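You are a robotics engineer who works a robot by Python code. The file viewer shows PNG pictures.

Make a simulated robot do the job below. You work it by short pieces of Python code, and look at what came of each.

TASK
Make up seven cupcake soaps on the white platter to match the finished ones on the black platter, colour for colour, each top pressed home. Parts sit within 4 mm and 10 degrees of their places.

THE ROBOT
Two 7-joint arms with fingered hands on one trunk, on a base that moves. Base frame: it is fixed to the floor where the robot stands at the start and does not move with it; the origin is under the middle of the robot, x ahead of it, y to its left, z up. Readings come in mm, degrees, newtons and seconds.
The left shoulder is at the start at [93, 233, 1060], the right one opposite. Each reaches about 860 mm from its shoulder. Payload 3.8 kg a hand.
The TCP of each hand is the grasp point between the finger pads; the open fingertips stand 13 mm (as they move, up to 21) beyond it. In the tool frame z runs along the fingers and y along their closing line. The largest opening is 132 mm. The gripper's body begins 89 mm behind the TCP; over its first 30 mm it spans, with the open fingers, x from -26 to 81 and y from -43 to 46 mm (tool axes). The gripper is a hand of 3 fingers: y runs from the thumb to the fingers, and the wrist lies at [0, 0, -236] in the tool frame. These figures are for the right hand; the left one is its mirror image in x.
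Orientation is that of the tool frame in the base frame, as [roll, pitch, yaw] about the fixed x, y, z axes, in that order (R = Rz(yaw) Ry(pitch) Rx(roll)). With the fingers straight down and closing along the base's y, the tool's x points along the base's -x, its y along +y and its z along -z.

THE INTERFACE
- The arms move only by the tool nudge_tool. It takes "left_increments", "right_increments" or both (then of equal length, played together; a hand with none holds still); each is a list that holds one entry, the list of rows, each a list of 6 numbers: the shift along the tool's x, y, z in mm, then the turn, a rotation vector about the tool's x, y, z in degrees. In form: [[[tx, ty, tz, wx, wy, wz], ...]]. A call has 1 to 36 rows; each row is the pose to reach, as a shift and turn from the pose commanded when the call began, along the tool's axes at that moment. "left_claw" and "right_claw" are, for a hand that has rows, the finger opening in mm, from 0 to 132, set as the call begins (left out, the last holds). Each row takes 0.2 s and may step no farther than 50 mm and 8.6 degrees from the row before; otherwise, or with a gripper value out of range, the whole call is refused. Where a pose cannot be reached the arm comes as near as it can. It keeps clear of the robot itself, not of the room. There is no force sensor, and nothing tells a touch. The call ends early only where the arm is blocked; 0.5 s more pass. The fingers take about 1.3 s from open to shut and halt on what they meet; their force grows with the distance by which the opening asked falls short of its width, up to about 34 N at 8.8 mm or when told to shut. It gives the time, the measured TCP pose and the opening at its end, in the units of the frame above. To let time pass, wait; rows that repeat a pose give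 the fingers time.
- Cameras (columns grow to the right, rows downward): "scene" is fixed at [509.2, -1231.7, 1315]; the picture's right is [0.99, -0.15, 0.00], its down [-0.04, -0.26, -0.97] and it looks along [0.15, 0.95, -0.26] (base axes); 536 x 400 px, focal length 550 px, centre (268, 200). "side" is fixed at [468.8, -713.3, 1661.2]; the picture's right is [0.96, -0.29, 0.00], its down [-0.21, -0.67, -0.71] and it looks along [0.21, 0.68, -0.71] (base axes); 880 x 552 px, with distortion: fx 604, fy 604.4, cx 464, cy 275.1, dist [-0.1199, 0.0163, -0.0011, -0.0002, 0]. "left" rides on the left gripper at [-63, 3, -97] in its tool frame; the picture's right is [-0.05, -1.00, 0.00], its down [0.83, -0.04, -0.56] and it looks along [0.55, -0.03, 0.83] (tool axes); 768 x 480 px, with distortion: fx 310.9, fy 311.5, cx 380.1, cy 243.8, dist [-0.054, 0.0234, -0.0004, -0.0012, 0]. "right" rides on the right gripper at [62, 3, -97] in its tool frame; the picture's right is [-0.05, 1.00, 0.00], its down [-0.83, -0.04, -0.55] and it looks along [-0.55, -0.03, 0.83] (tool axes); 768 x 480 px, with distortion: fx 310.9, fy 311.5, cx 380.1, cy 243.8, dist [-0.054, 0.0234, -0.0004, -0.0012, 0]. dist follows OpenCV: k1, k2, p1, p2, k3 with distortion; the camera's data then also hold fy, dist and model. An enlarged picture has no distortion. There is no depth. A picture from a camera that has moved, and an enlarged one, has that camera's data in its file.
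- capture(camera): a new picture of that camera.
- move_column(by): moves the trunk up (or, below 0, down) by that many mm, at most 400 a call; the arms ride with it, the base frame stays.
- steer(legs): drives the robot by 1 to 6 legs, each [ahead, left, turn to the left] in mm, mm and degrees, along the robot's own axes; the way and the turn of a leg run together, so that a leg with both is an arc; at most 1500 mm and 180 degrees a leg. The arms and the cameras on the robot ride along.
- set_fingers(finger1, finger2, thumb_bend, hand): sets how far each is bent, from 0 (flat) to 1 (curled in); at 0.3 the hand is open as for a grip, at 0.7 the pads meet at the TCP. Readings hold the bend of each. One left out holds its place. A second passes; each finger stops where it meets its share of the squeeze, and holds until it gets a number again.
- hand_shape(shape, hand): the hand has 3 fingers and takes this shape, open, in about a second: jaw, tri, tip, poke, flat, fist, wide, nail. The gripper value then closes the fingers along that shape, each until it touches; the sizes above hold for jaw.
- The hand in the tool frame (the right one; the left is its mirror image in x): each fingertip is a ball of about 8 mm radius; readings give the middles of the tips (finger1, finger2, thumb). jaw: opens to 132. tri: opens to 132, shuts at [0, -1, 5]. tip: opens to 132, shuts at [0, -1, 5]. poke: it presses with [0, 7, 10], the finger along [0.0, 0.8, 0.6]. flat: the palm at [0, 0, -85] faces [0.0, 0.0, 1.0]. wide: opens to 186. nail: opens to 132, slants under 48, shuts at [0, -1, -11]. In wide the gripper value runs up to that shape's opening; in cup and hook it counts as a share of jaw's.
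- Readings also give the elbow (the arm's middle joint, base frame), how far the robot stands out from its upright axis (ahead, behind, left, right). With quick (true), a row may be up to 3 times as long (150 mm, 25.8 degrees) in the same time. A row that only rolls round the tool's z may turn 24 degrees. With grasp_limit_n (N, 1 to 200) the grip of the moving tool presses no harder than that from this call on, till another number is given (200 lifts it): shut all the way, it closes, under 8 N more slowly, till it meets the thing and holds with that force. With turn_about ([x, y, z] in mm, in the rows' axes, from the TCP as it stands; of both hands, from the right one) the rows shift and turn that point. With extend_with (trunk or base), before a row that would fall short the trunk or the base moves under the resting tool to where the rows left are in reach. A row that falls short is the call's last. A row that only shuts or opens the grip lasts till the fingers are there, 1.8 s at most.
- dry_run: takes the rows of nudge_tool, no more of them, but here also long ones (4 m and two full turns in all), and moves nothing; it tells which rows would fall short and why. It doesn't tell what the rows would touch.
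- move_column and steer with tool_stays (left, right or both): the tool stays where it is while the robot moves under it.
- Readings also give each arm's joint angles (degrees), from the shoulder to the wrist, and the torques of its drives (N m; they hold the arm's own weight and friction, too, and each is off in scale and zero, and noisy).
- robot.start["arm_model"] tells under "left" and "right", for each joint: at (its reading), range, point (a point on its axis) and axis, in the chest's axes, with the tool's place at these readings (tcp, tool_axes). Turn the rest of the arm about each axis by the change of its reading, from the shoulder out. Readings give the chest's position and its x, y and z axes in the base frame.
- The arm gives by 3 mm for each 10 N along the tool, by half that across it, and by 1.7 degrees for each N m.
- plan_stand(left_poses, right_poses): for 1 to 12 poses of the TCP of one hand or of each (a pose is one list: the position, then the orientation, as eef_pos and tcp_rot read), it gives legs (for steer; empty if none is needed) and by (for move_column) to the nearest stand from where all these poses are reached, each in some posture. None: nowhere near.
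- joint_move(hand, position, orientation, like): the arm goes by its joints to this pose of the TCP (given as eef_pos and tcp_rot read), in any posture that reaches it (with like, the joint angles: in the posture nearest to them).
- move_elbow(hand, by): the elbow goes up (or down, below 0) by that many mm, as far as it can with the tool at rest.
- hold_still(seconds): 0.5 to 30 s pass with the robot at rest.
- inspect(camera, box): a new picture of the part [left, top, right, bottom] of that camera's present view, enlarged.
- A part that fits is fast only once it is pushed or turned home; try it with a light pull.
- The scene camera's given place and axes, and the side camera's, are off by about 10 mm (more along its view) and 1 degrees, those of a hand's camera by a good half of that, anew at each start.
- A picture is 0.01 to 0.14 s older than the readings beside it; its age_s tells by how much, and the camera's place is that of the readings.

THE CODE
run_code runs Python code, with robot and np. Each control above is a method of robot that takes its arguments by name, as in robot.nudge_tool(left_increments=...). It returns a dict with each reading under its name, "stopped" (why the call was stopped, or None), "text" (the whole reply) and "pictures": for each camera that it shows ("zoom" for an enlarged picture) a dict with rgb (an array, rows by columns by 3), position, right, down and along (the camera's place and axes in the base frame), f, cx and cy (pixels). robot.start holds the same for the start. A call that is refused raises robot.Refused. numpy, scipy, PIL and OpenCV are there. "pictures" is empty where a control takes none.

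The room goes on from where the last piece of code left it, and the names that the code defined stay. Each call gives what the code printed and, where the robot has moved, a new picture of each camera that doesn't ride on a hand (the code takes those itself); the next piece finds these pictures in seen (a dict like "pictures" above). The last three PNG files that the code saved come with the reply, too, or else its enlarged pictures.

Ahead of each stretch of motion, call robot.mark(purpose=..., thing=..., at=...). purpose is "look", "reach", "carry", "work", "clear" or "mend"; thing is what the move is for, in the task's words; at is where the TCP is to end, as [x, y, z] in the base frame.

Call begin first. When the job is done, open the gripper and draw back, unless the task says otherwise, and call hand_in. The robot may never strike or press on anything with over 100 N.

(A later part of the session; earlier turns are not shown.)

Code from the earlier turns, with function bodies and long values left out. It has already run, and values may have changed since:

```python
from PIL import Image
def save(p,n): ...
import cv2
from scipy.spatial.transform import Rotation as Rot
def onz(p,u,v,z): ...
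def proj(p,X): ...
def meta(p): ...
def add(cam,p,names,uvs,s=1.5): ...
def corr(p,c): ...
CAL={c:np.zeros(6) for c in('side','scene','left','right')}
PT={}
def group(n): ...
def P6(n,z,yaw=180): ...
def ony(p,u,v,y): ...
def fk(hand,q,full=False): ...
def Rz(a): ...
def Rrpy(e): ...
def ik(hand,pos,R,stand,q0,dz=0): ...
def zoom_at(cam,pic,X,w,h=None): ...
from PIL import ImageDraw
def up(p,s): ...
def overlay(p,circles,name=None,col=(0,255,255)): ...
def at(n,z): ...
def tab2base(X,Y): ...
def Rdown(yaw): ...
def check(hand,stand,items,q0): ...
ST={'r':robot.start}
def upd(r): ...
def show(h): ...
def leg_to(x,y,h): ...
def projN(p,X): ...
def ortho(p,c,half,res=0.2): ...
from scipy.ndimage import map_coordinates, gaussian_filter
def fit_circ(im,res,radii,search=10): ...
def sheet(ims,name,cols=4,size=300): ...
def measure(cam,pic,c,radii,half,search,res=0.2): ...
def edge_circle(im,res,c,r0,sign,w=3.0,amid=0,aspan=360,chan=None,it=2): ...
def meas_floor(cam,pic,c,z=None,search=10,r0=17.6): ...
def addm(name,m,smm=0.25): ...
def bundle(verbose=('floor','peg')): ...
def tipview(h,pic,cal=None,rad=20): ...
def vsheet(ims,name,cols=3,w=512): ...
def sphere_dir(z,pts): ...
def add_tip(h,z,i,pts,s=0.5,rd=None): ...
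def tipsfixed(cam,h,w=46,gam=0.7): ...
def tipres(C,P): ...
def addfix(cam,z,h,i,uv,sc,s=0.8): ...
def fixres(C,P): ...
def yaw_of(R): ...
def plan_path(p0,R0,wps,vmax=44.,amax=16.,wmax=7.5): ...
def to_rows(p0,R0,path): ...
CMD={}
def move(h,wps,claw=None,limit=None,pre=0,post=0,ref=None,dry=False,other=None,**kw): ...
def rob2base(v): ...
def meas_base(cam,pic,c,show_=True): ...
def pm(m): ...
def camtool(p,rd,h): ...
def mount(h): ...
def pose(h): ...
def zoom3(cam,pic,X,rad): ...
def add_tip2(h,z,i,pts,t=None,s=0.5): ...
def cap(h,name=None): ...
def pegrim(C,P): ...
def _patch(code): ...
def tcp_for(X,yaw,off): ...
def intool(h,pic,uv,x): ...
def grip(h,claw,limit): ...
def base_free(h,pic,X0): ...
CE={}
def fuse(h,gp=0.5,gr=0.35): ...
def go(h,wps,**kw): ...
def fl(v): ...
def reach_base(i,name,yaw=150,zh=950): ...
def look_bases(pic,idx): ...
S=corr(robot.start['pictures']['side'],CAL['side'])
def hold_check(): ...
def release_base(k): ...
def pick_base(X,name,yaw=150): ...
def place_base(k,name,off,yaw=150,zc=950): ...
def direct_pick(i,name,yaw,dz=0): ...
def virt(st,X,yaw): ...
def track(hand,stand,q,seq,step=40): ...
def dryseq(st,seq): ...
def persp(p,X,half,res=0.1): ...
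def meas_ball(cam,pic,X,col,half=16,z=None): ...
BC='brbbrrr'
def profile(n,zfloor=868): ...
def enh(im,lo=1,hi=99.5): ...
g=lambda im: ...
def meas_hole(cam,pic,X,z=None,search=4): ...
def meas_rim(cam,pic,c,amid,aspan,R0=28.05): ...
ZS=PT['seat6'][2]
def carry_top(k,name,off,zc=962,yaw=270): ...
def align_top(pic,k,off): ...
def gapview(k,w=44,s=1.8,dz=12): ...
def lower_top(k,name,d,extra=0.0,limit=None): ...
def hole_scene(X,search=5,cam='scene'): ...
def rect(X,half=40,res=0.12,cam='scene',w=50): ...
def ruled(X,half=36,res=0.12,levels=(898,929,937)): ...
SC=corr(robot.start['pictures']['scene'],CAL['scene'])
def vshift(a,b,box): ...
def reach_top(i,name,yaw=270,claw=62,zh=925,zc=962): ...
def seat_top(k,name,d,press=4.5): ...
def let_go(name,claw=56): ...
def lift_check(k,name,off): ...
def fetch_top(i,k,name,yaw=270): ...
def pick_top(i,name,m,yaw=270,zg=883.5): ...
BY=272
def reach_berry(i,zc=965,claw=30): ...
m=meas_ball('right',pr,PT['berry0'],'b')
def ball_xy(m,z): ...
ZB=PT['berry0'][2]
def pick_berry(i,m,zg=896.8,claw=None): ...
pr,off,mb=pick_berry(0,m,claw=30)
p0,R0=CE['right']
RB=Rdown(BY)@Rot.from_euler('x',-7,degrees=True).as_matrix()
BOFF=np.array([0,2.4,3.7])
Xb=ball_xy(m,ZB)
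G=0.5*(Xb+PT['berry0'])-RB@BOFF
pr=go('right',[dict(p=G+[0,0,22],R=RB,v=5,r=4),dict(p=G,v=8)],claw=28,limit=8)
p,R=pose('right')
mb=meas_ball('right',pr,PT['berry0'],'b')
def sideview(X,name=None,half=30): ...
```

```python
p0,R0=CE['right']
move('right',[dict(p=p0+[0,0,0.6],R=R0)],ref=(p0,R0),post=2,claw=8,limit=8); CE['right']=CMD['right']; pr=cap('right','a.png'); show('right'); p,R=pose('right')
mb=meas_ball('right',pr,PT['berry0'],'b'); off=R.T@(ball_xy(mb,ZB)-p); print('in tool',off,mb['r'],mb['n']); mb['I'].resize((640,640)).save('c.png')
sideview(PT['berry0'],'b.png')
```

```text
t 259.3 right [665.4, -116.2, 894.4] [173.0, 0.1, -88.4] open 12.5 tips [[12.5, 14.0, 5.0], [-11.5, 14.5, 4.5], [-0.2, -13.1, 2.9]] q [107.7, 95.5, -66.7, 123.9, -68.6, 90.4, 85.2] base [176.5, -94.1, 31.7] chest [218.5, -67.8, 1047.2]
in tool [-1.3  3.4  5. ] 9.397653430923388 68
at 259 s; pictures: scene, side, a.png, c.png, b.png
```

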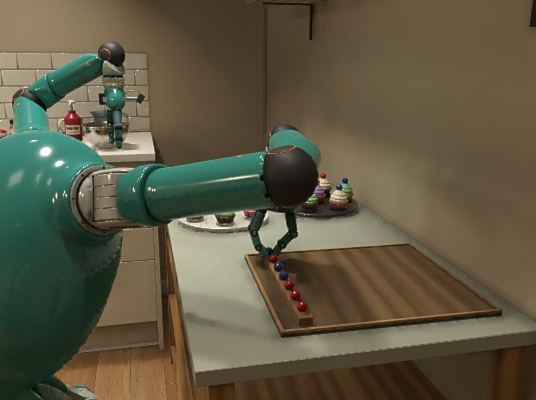

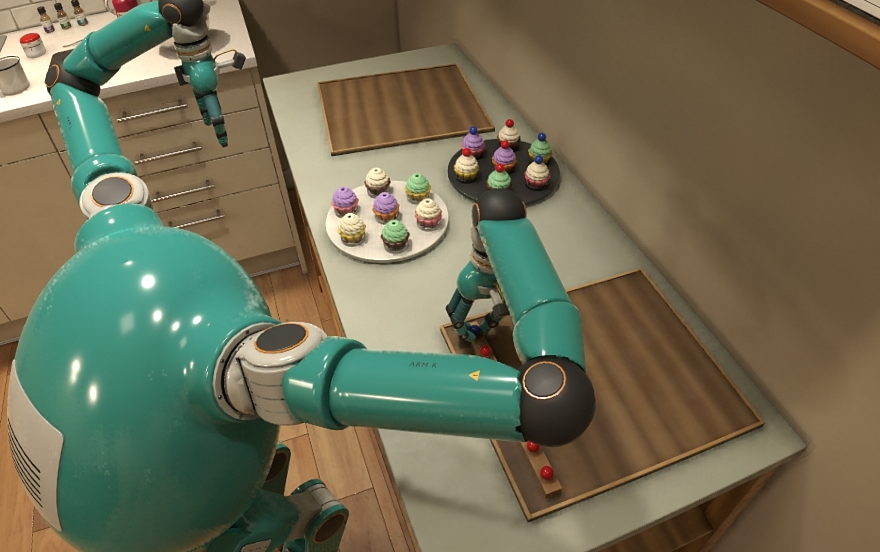

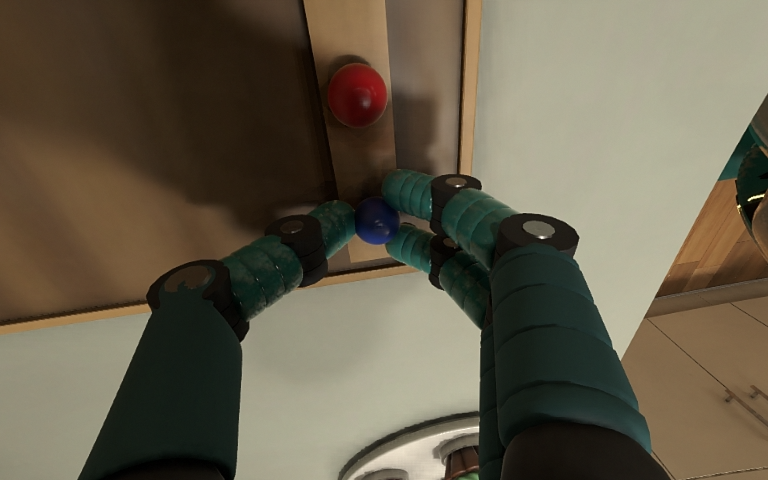

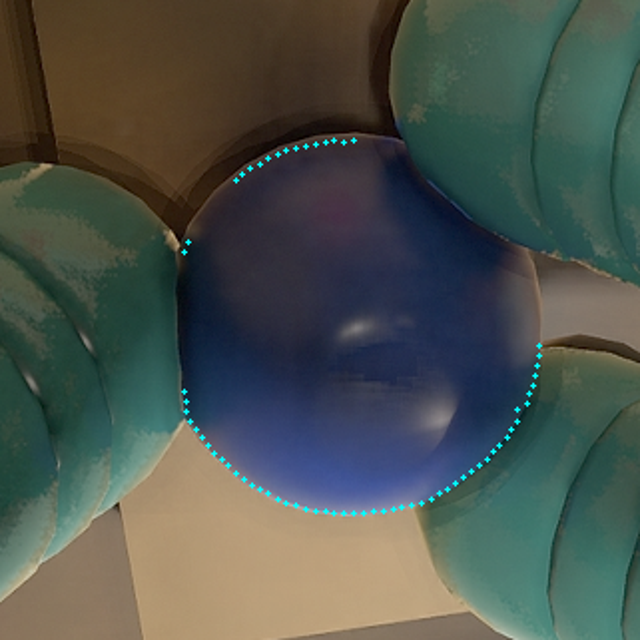

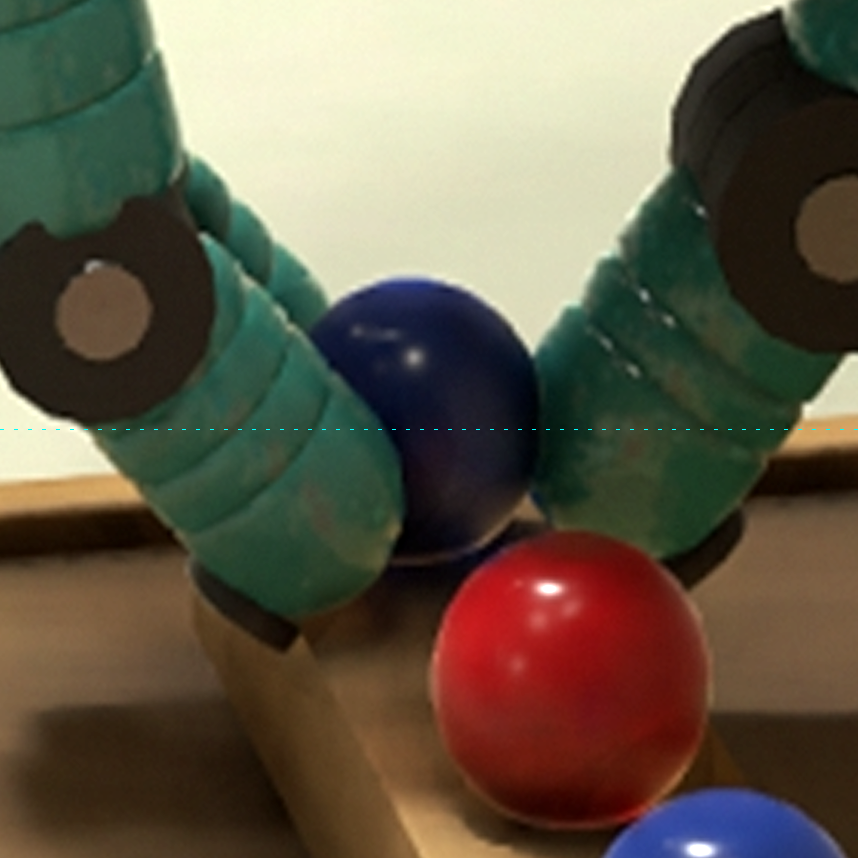

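```python
p0,R0=CE['right']; robot.mark(purpose='carry',thing='blue berry',at=fl(at('seat2',945)))
pr=go('right',[dict(p=p0+[0,0,12],R=R0,v=4,r=0),dict(p=p0+[0,0,30],v=9)]); save(pr,'a.png'); p,R=pose('right'); show('right')
mb=meas_ball('right',pr,p+R@[-0.6,3.4,3.7],'b'); print(R.T@(mb['X']-p),mb['r'],mb['n'])
sideview(p+R@[-0.6,3.4,3.7],'b.png')
enh(zoom_at('side',S,p+[0,0,-8],60)['rgb']).save('c.png')
```

```text
t 262.8 at [ 665.9 -115.6  924.8] err [0.1 0.5 0.9] rpy [173.0, 0.1, -88.4] open 10.7
t 262.8 right [665.5, -115.9, 924.5] [173.0, 0.1, -88.4] open 10.7 tips [[11.7, 11.7, 5.9], [-11.9, 13.9, 6.3], [-0.5, -14.0, 4.5]] q [110.5, 95.4, -64.2, 122.1, -65.3, 94.7, 85.4] base [176.5, -94.1, 31.7] chest [218.6, -67.8, 1047.2]
[-0.6  2.7  3.7] 9.415399165782722 67
at 263 s; pictures: scene, side, a.png, b.png, c.png
```

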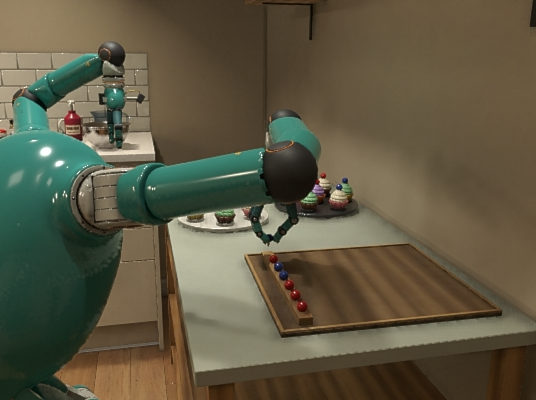

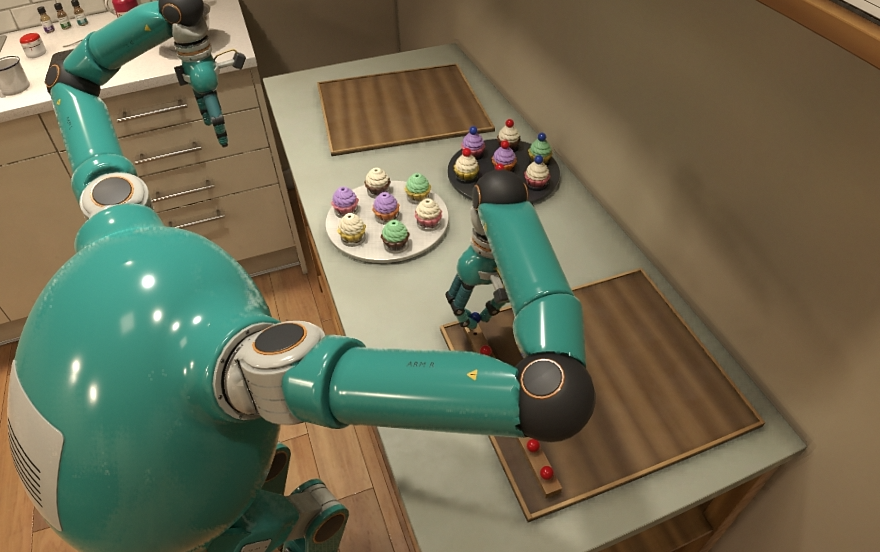

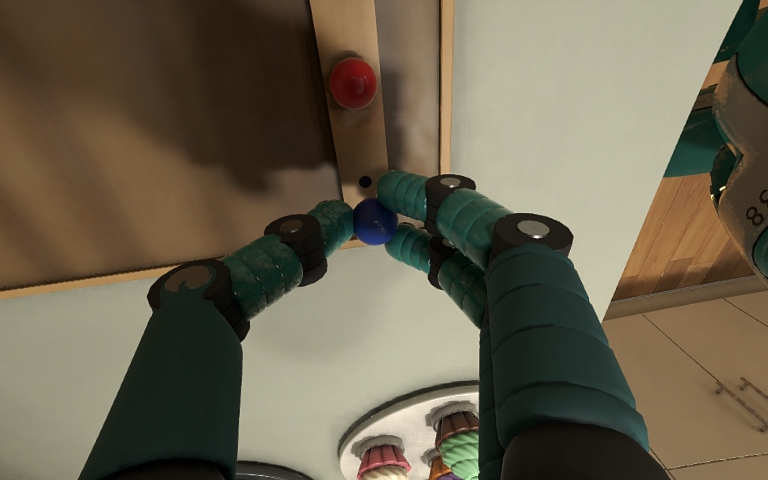

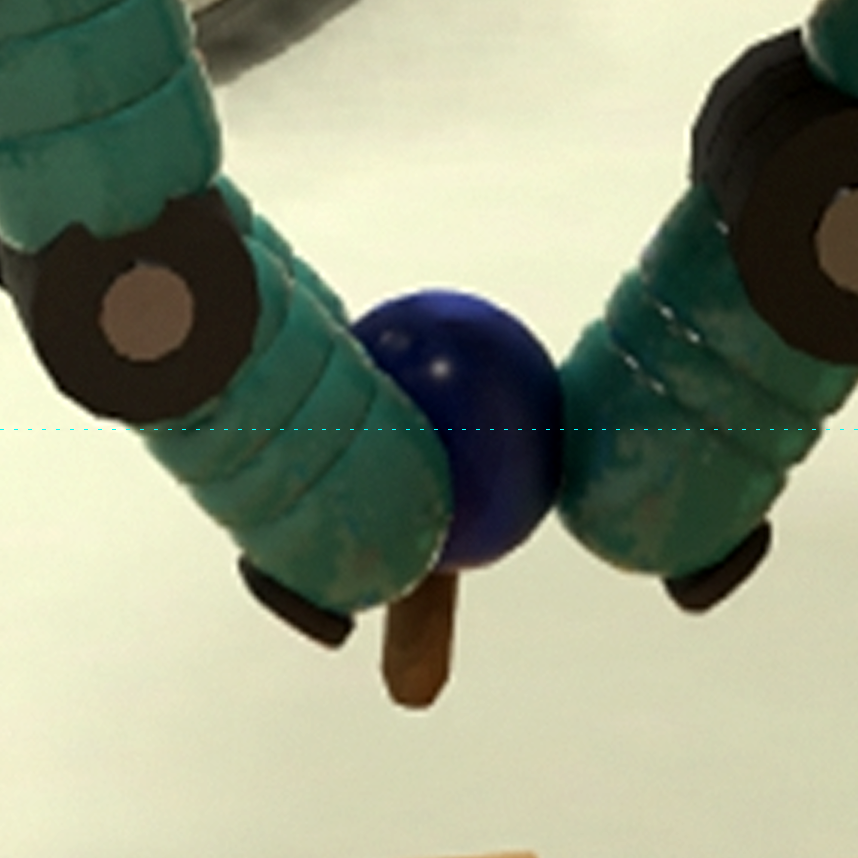

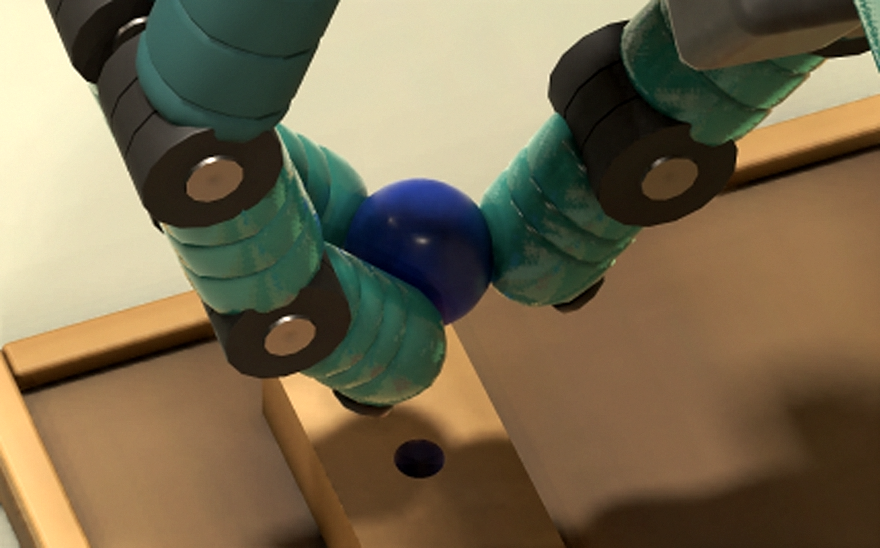

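```python
ZH=ZS+29.6   # throat of a seated top
def carry_berry(k,name,off,zc=975,zh=964):
    p0,R0=CE['right']; H=at('seat%d'%k,zh)-RB@np.array(off)
    robot.mark(purpose='carry',thing=name,at=fl(H-[0,0,zh-937]))
    wps=[]
    if p0[2]<905: wps.append(dict(p=p0+[0,0,12],R=R0,v=5,r=0))
    wps+=[dict(p=[p0[0],p0[1],zc-5],R=RB,v=20,r=32),dict(p=[H[0],H[1],zc+3],r=10),dict(p=H,v=12)]
    return go('right',wps)
def stem_scene(Xb):
    im=rect(Xb-[0,0,8],20,0.07,w=36); n=im.shape[0]; c0=(n-1)/2; return im
def align_berry(pic,k,col,off):
    p,R=pose('right'); mb=meas_ball('right',pic,p+R@np.array(off),col); mh=meas_hole('right',pic,at('seat%d'%k,ZH))
    o=R.T@(mb['o']-p); dr=R.T@(mb['X']-mb['o']); ob=o+dr*(off[2]-o[2])/dr[2]; Xb=p+R@ob
    print('  berry in tool',ob,'r %.2f'%mb['r'],'| hole - map',mh['X']-at('seat%d'%k,ZH),'q %.0f'%mh['n'],'| hole - berry',mh['X']-Xb)
    I=enh(rect(Xb-[0,0,15],30,0.07,w=44)); D=ImageDraw.Draw(I); n=I.size[0]
    for y in range(0,n,14): D.line([n/2,y,n/2,y+2],fill=(0,255,255))
    I.save('b.png'); sheet([mb['I'],mh['I']],'c.png',2,400)
    return Xb,mh['X'],ob
off=np.array([-0.6,2.7,3.7])
pr=carry_berry(2,'blue berry',off); save(pr,'a.png'); show('right')
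Xb,Xh,off=align_berry(pr,2,'b',off)
```

```text
t 266.0 at [662.6 275.1 966.2] err [-0.6  0.7 -1.2] rpy [172.7, -0.2, -87.7] open 10.8
t 266.0 right [662.1, 275.0, 966.4] [172.7, -0.2, -87.7] open 10.8 tips [[11.7, 11.7, 5.9], [-11.9, 13.9, 6.3], [-0.3, -12.8, 3.0]] q [135.0, 13.9, -73.5, 22.9, -78.1, 105.1, 70.5] base [176.5, -94.1, 31.7] chest [218.8, -68.0, 1047.2]
  berry in tool [-1.4  3.4  3.7] r 8.66 | hole - map [-0.1  0.6  0. ] q 677 | hole - berry [  1.2  -0.8 -35.3]
at 266 s; pictures: scene, side, a.png, b.png, c.png
```

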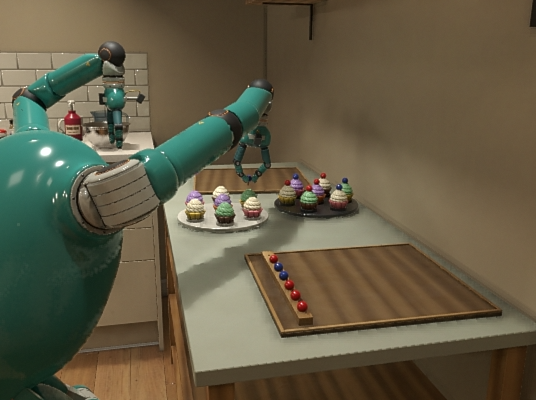

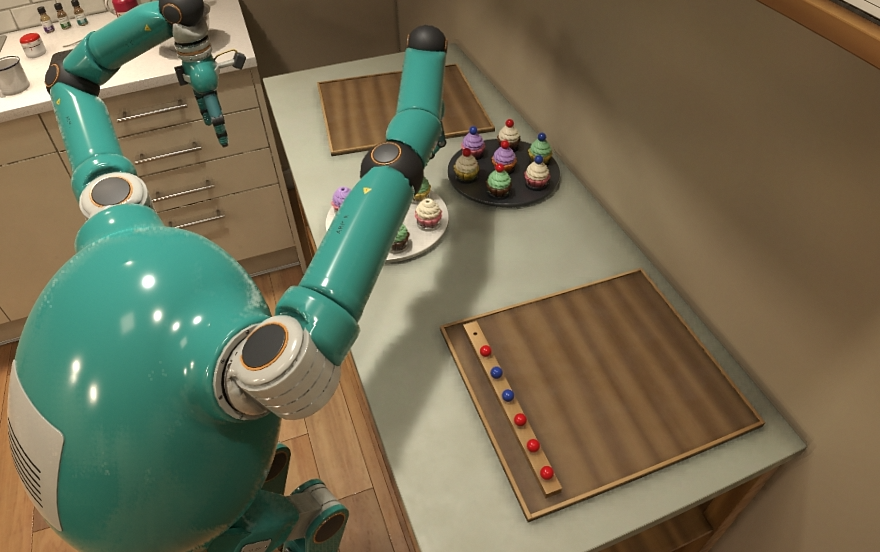

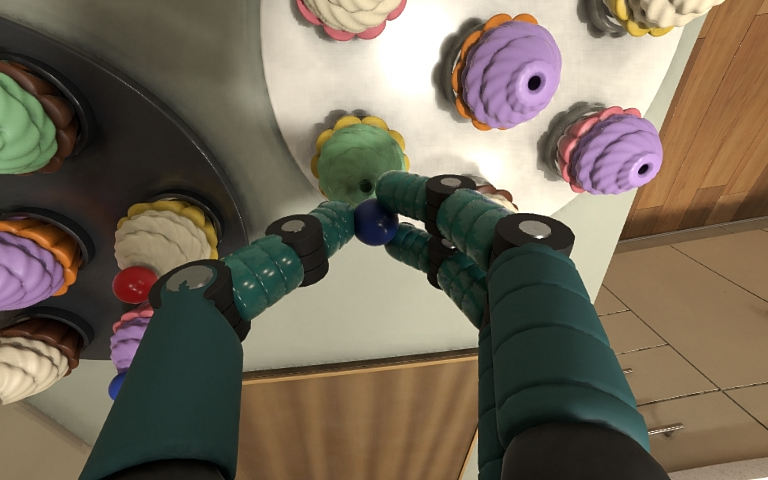

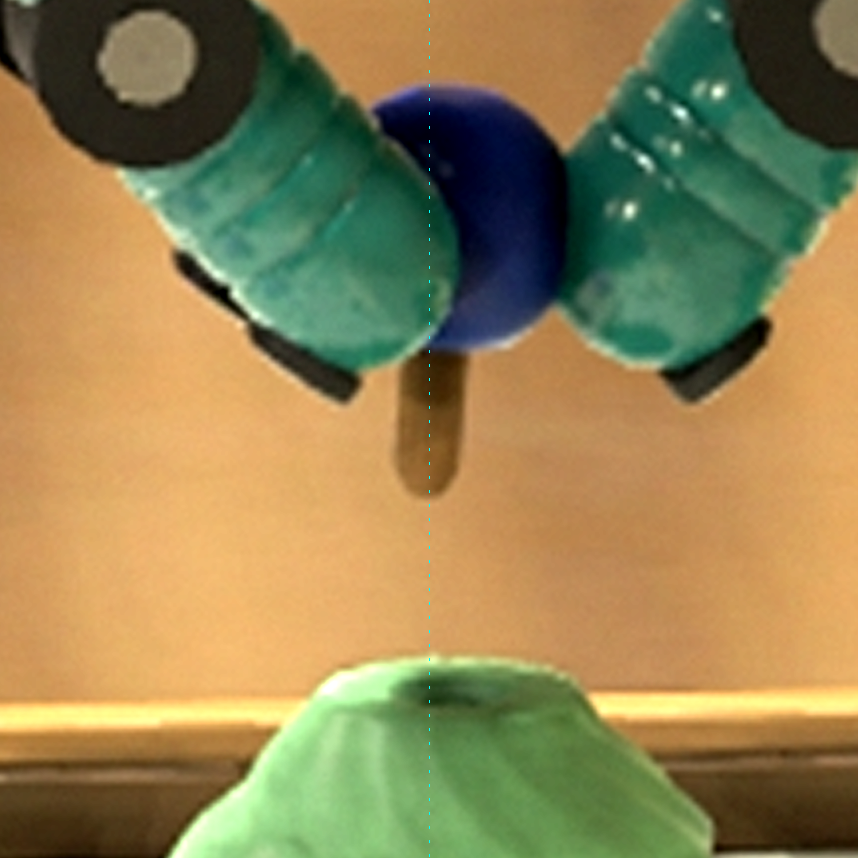

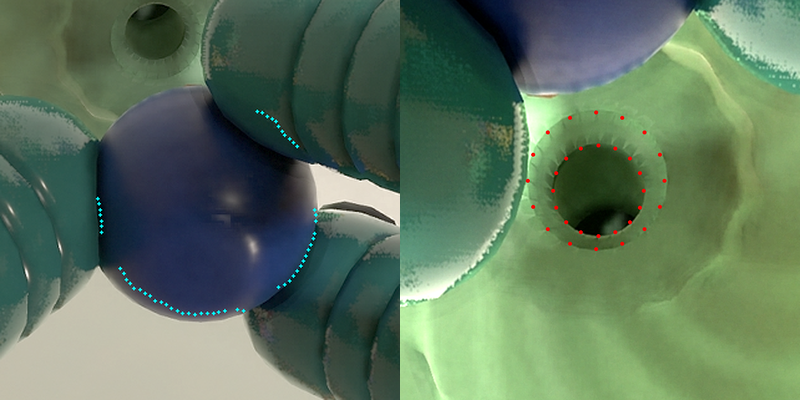

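```python
def meas_held(pic,X,half=14):
    z=zoom3('right',pic,X,half+6); q=corr(z,CAL['right']); res=0.08; im,e1,e2,L=persp(q,X,half,res); n=im.shape[0]; c0=(n-1)/2
    f=np.log(gaussian_filter(im.astype(float),(1.3,1.3,0))+8); J=np.zeros((n,n),complex)
    for ch in (f.mean(-1),f[...,0]-f[...,1],f[...,2]-f[...,1]):
        gy,gx=np.gradient(ch); J+=(gx+1j*gy)**2
    mg=np.abs(J); J=J/(mg+np.percentile(mg,88)); best=None
    for r0 in np.arange(9.0,9.9,0.1):
        k=int(10.5/res); yy,xx=np.mgrid[-k:k+1,-k:k+1]; Z=xx+1j*yy; rr=np.abs(Z)+1e-6; T=np.exp(-((rr-r0/res)/1.6)**2)*(Z/rr)**2/r0
        cc=cv2.filter2D(J.real.copy(),-1,T.real.copy())+cv2.filter2D(J.imag.copy(),-1,T.imag.copy()); yy,xx=np.mgrid[:n,:n]; cc[np.hypot(xx-c0,yy-c0)>4/res]=-1e9
        y,x=np.unravel_index(cc.argmax(),cc.shape)
        if best is None or cc.max()>best[0]: best=(cc.max(),x,y,r0)
    s,x,y,r0=best; Xn=np.array(X,float)+(x-c0)*res*e1-(y-c0)*res*e2; I=Image.fromarray(np.clip(255*(im/255.)**.7,0,255).astype(np.uint8)); D=ImageDraw.Draw(I)
    for a in np.linspace(0,2*np.pi,40,endpoint=False):
        u,v=x+r0/res*np.cos(a),y+r0/res*np.sin(a); D.ellipse([u-1,v-1,u+1,v+1],fill=(0,255,255))
    return dict(X=Xn,r=r0,n=s,I=I,o=q['position'],z=z,uv=proj(q,Xn),pxmm=q['f']/L,cam='right')
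def held_off(pic,off):
    p,R=pose('right'); mb=meas_held(pic,p+R@np.array(off)); o=R.T@(mb['o']-p); dr=R.T@(mb['X']-mb['o']); return o+dr*(off[2]-o[2])/dr[2],mb
off,mb=held_off(pr,[-0.6,2.7,3.7]); p,R=pose('right'); Xb=p+R@off; print(off,mb['r'],mb['n'],Xh-Xb)
d=np.array([1.3,(Xh-Xb)[1],937.0-Xb[2]]); p0,R0=CE['right']; T=p0+d
robot.mark(purpose='carry',thing='blue berry',at=fl(T))
move('right',[dict(p=[T[0],T[1],p0[2]-8],R=R0,v=7,r=3),dict(p=T,R=R0,v=3.5)],ref=(p0,R0)); CE['right']=CMD['right']; pr=cap('right','a.png'); show('right'); print(pose('right')[0],T)
o2,mb2=held_off(pr,off); print(o2,mb2['r'])
def ruled2(X,half=24,res=0.07,levels=(937,928)):
    I=enh(rect(X,half,res,w=40)); D=ImageDraw.Draw(I); n=I.size[0]
    for zz_ in levels:
        y=(X[2]+half-zz_)/res
        for x in range(0,n,12): D.line([x,y,x+2,y],fill=(0,255,255))
    return I
sheet([ruled2(at('seat2',930)),ruled2(at('mb5',930))],'b.png',2,686); sheet([mb['I'],mb2['I']],'c.png',2,350)
```

```text
[-1.   2.7  3.7] 9.399999999999999 94.07325790895685 [  0.5  -0.4 -35.2]
t 267.7 right [664.1, 275.4, 941.3] [172.9, -0.2, -87.7] open 10.6 tips [[11.7, 11.7, 5.9], [-11.9, 13.9, 6.3], [-0.3, -12.8, 3.0]] q [131.8, 16.7, -73.7, 30.2, -78.3, 102.2, 73.9] base [176.5, -94.1, 31.7] chest [218.4, -67.9, 1047.3]
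[664.6 274.8 941.4] [664.2 274.4 940.9]
[-1.   2.9  3.7] 9.499999999999998
at 268 s; pictures: scene, side, a.png, b.png, c.png
```

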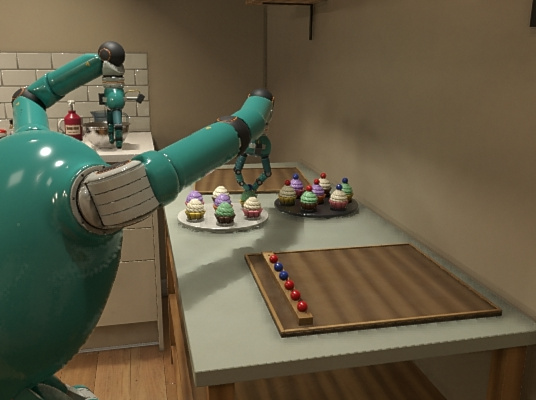

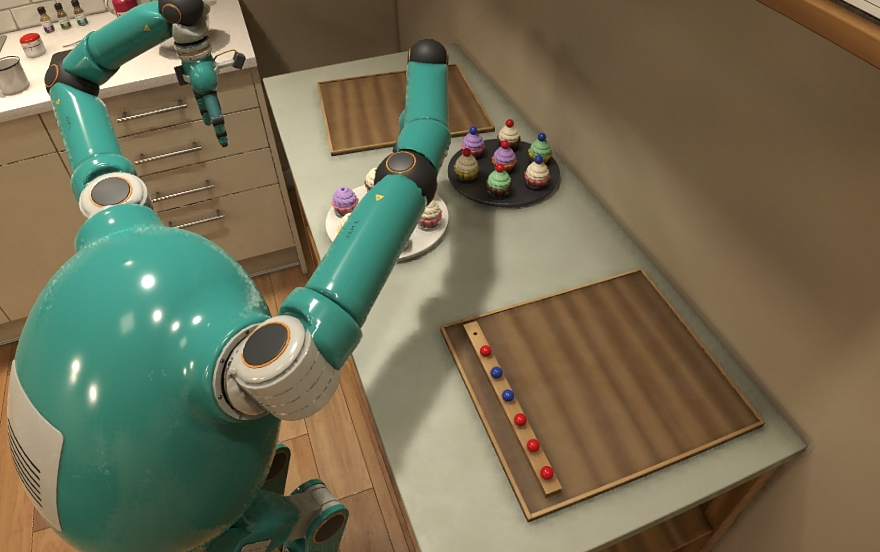

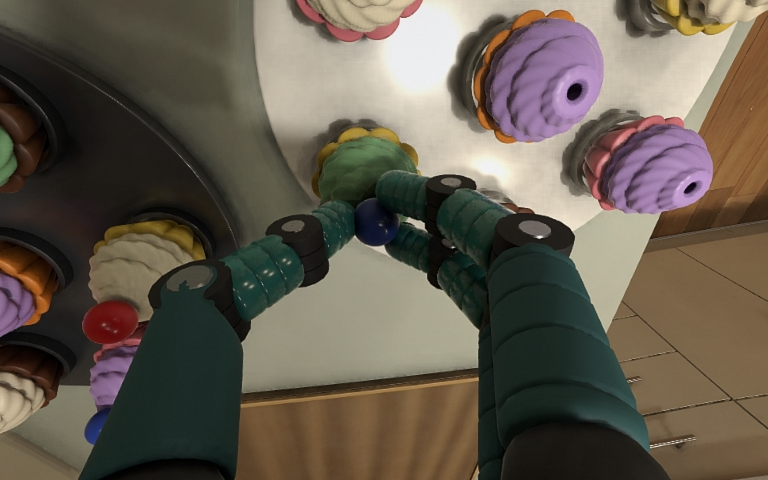

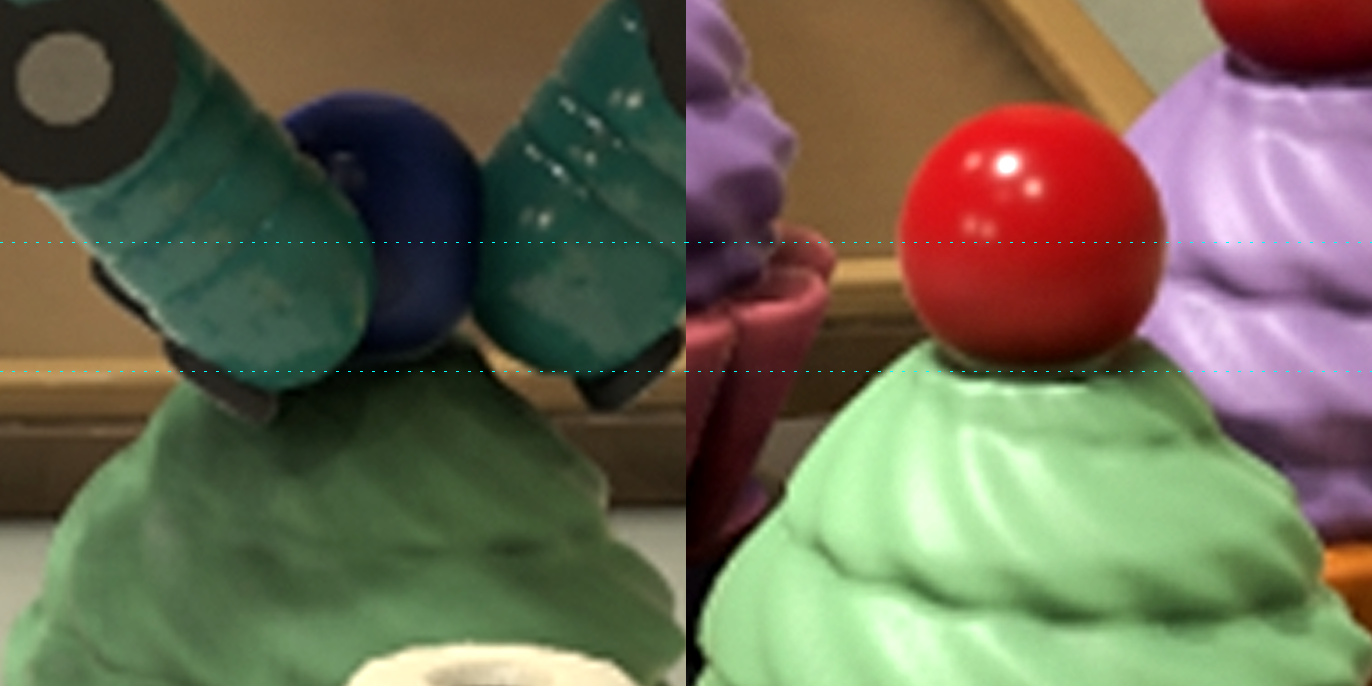

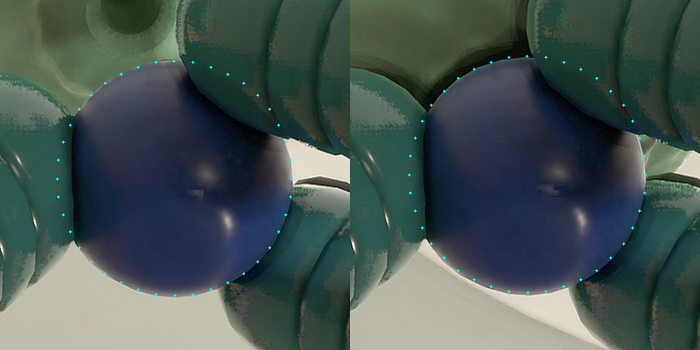

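```python
def big(k): return rect(at('seat%d'%k,920),36,0.12)
a=big(2); p0,R0=CE['right']
robot.mark(purpose='work',thing='blue berry, pressed home',at=fl(p0-[0,0,1]))
move('right',[dict(p=p0-[0,0,2.2],R=R0,v=1.5)],ref=(p0,R0),post=1); pr=cap('right'); b=big(2); print(pose('right')[0],ST['r']['right_opening'],ST['r']['right_joint torques'],held_off(pr,off)[0])
robot.mark(purpose='work',thing='blue berry, tried with a light pull',at=fl(p0+[0,0,2]))
p1=CMD['right'][0]
move('right',[dict(p=p0+[0,0,2.2],R=R0,v=2)],ref=(p1,R0)); CE['right']=CMD['right']; pr=cap('right'); c=big(2); print(pose('right')[0],ST['r']['right_opening'],ST['r']['right_joint torques'],held_off(pr,off)[0])
print('press: berry',vshift(a,b,(290,70,360,140)),'top',vshift(a,b,(150,290,460,380)))
print('pull: berry',vshift(b,c,(290,70,360,140)),'top',vshift(b,c,(150,290,460,380)))
sheet([enh(a),enh(b),enh(c)],'b.png',3,520)
```

```text
[664.4 273.5 940.9] 10.4 [16.08, 4.57, 3.08, -0.8, 0.06, 0.11, 0.0] [-1.3  3.2  3.7]
[664.3 273.5 940.9] 10.6 [19.26, 4.95, 3.47, -1.14, 0.08, 0.24, -0.05] [-1.1  3.1  3.7]
press: berry dx -0.60 dz -0.12 (q 0.76) top dx 0.00 dz 0.00 (q 0.93)
pull: berry dx 0.48 dz 0.12 (q 0.80) top dx 0.00 dz 0.00 (q 0.95)
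at 269 s; pictures: scene, side, b.png
```

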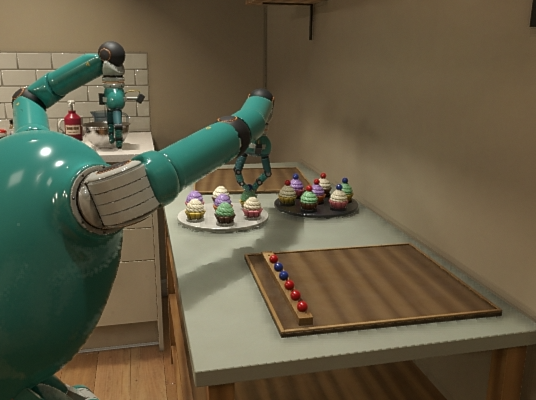

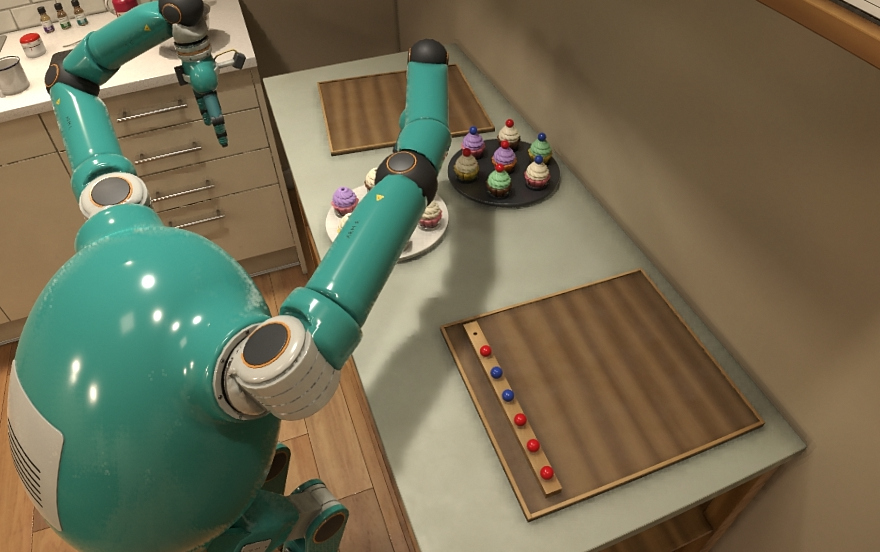

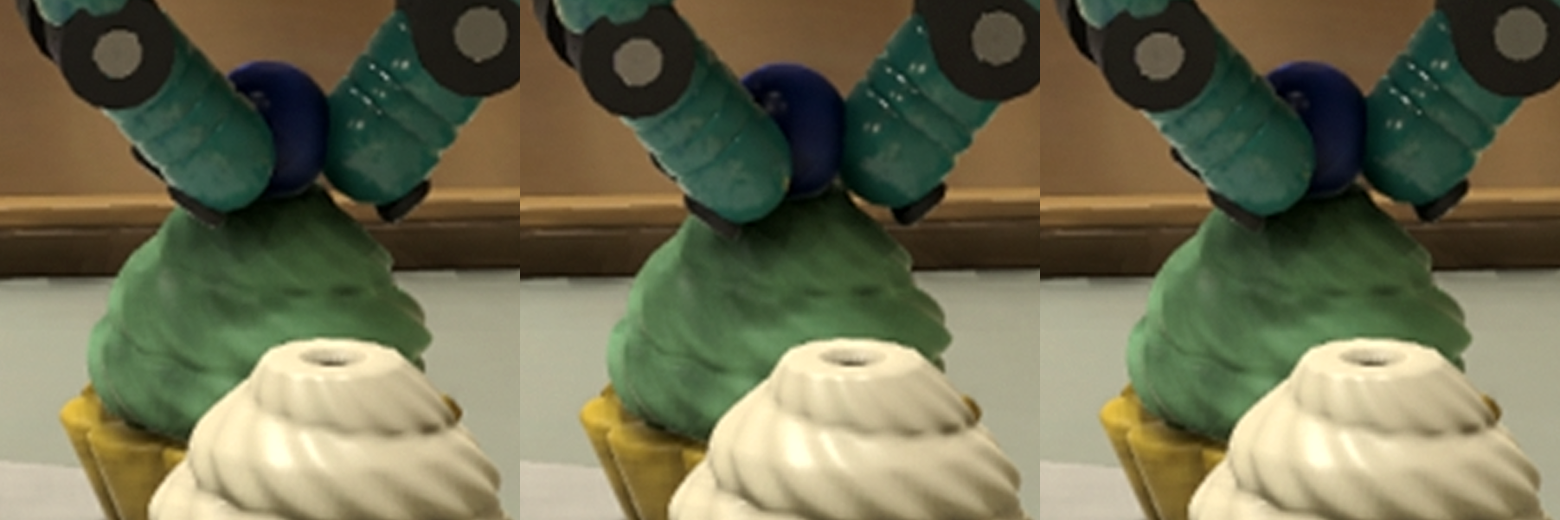

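```python
p0,R0=CE['right']
move('right',[dict(p=p0+[0,0,3],R=R0,v=2)],ref=(p0,R0),post=1); CE['right']=CMD['right']; pr=cap('right'); c=big(2); print(pose('right')[0],ST['r']['right_opening'],ST['r']['right_joint torques'],held_off(pr,off)[0])
print('pull: berry',vshift(b,c,(290,70,360,140)),'top',vshift(b,c,(150,290,300,400)),'base',vshift(b,c,(60,440,160,540)))
sheet([enh(b),enh(c)],'b.png',2,600)
```

```text
[664.4 273.8 944.8] 10.6 [19.51, 5.01, 3.77, -1.06, 0.11, 0.09, 0.01] [-1.   3.   3.7]
pull: berry dx 0.60 dz 3.36 (q 0.79) top dx 0.00 dz 0.12 (q 0.88) base dx 0.00 dz 0.00 (q 0.97)
at 270 s; pictures: scene, side, b.png
```

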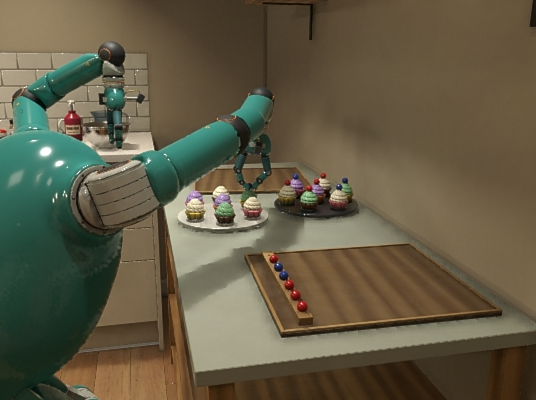

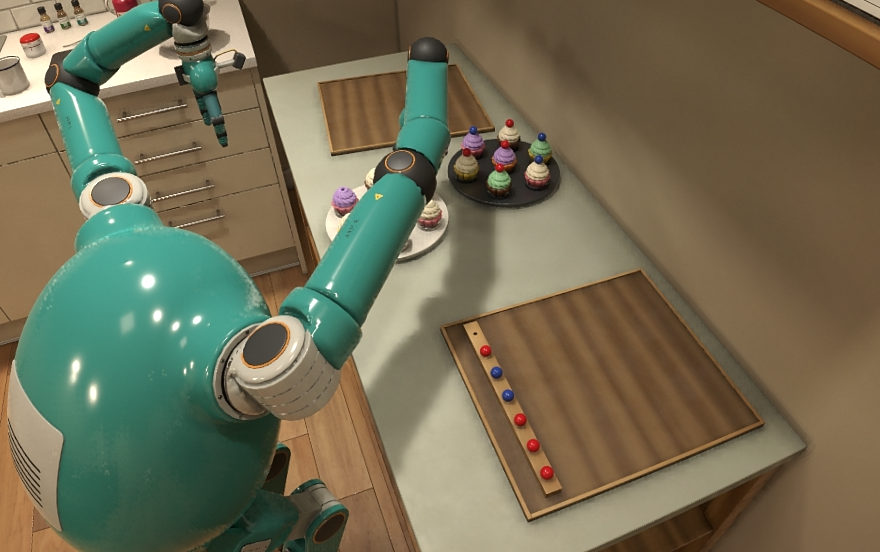

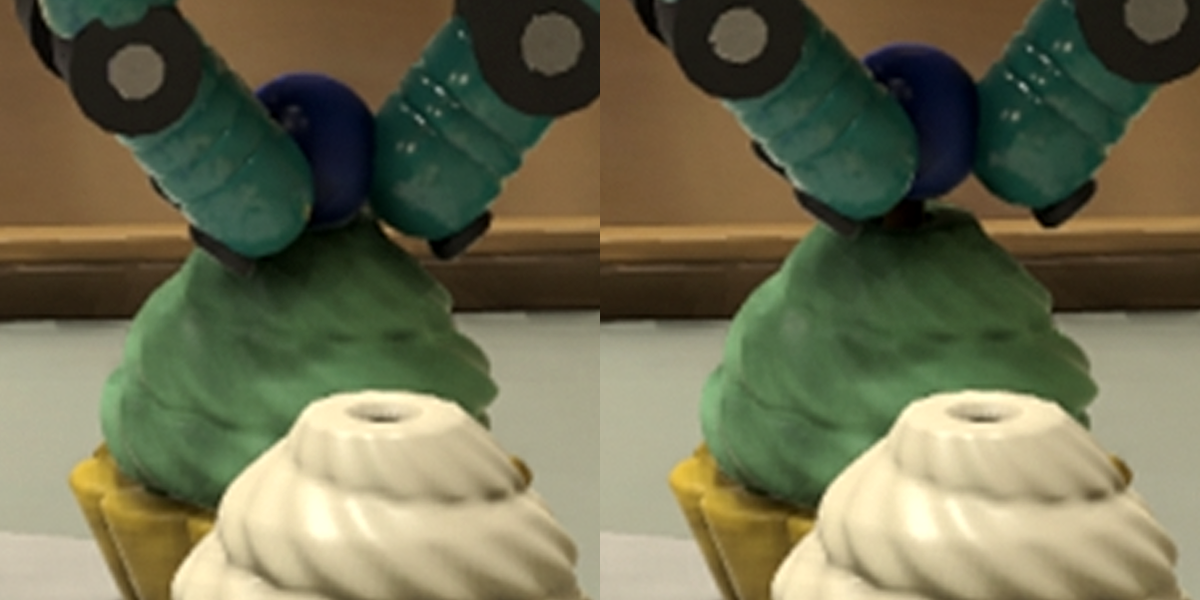

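```python
p0,R0=CE['right']; print(p0)
robot.mark(purpose='work',thing='blue berry, pressed home',at=fl([p0[0],p0[1],940]))
move('right',[dict(p=[p0[0]-0.4,p0[1],935.0],R=R0,v=2.5)],ref=(p0,R0),post=1,claw=4,limit=20); CE['right']=CMD['right']; pr=cap('right','a.png'); b2=big(2); show('right'); print(pose('right')[0],ST['r']['right_joint torques'],held_off(pr,off)[0])
print('vs first press: berry',vshift(b,b2,(290,70,360,140)),'top',vshift(b,b2,(150,290,300,400)))
sheet([enh(b),enh(b2)],'b.png',2,600)
```

```text
[664.2 274.4 946.1]
t 271.2 right [663.8, 273.8, 940.1] [172.8, 0.1, -87.8] open 10.7 tips [[11.8, 10.1, 4.8], [-11.9, 13.9, 6.3], [-0.8, -11.9, 3.1]] q [131.5, 17.4, -73.6, 31.8, -78.3, 101.8, 74.6] base [176.5, -94.1, 31.7] chest [218.4, -66.5, 1048.3]
[663.7 273.7 940.3] [13.23, 3.4, 2.34, -0.7, 0.02, 0.13, 0.0] [-1.6  3.1  3.7]
vs first press: berry dx -0.60 dz -0.12 (q 0.67) top dx -0.12 dz -0.12 (q 0.88)
at 271 s; pictures: scene, side, a.png, b.png
```

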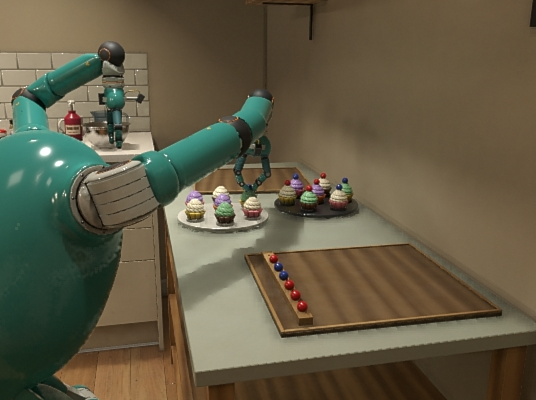

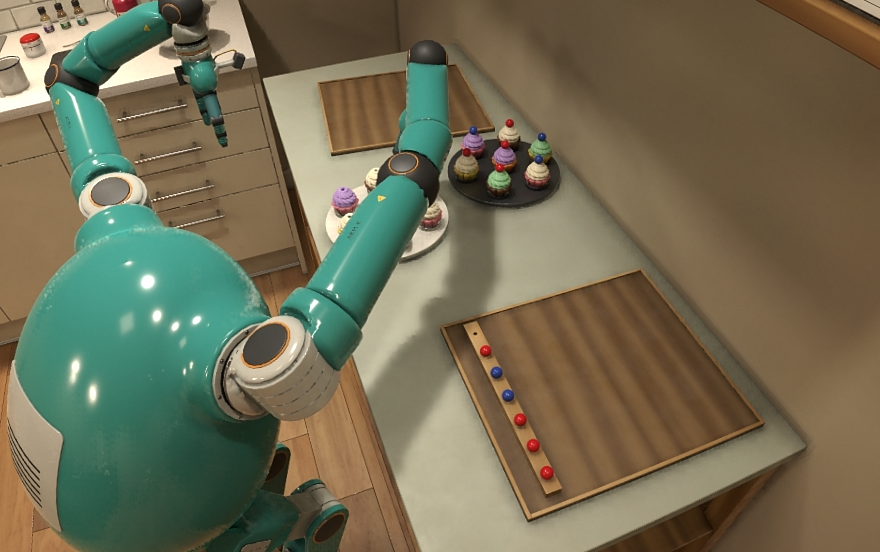

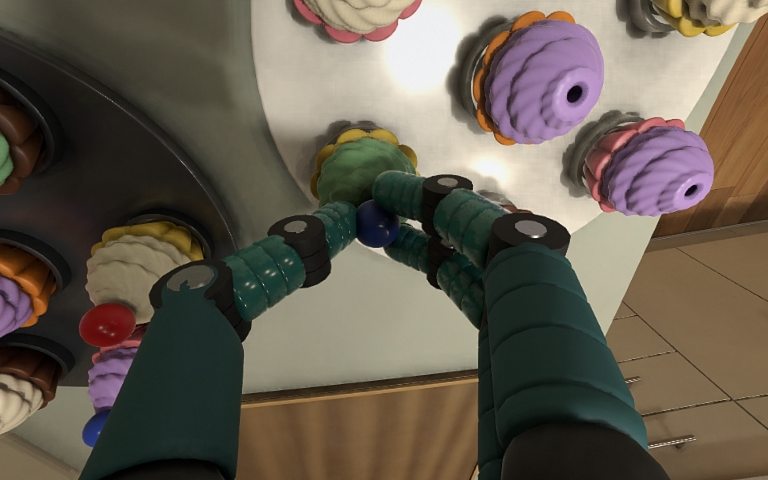

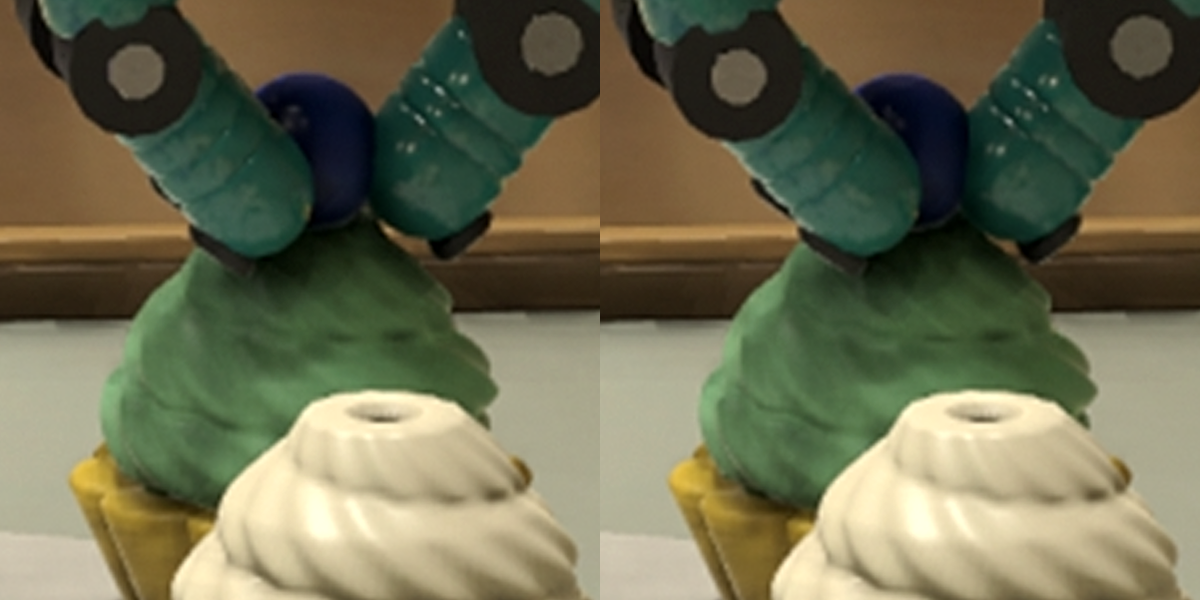

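```python
p0,R0=CE['right']
robot.mark(purpose='work',thing='blue berry, tried with a light pull',at=fl([p0[0],p0[1],944]))
move('right',[dict(p=[p0[0]+0.3,p0[1],945.3],R=R0,v=3)],ref=(p0,R0),post=1,limit=10); CE['right']=CMD['right']; pr=cap('right'); c2=big(2); print(pose('right')[0],ST['r']['right_opening'],ST['r']['right_joint torques'],held_off(pr,off)[0])
print('pull: berry',vshift(b2,c2,(290,70,360,140)),'top',vshift(b2,c2,(150,290,300,400)),'base',vshift(b2,c2,(60,440,160,540)))
sheet([enh(b2),enh(c2)],'b.png',2,600)
```

```text
[664.1 275.3 944.3] 9.7 [19.36, 4.84, 3.79, -1.12, 0.15, 0.18, -0.04] [-1.   2.4  3.7]
pull: berry dx 1.68 dz 3.00 (q 0.87) top dx 0.12 dz 0.24 (q 0.82) base dx 0.00 dz 0.24 (q 0.92)
at 273 s; pictures: scene, side, b.png
```

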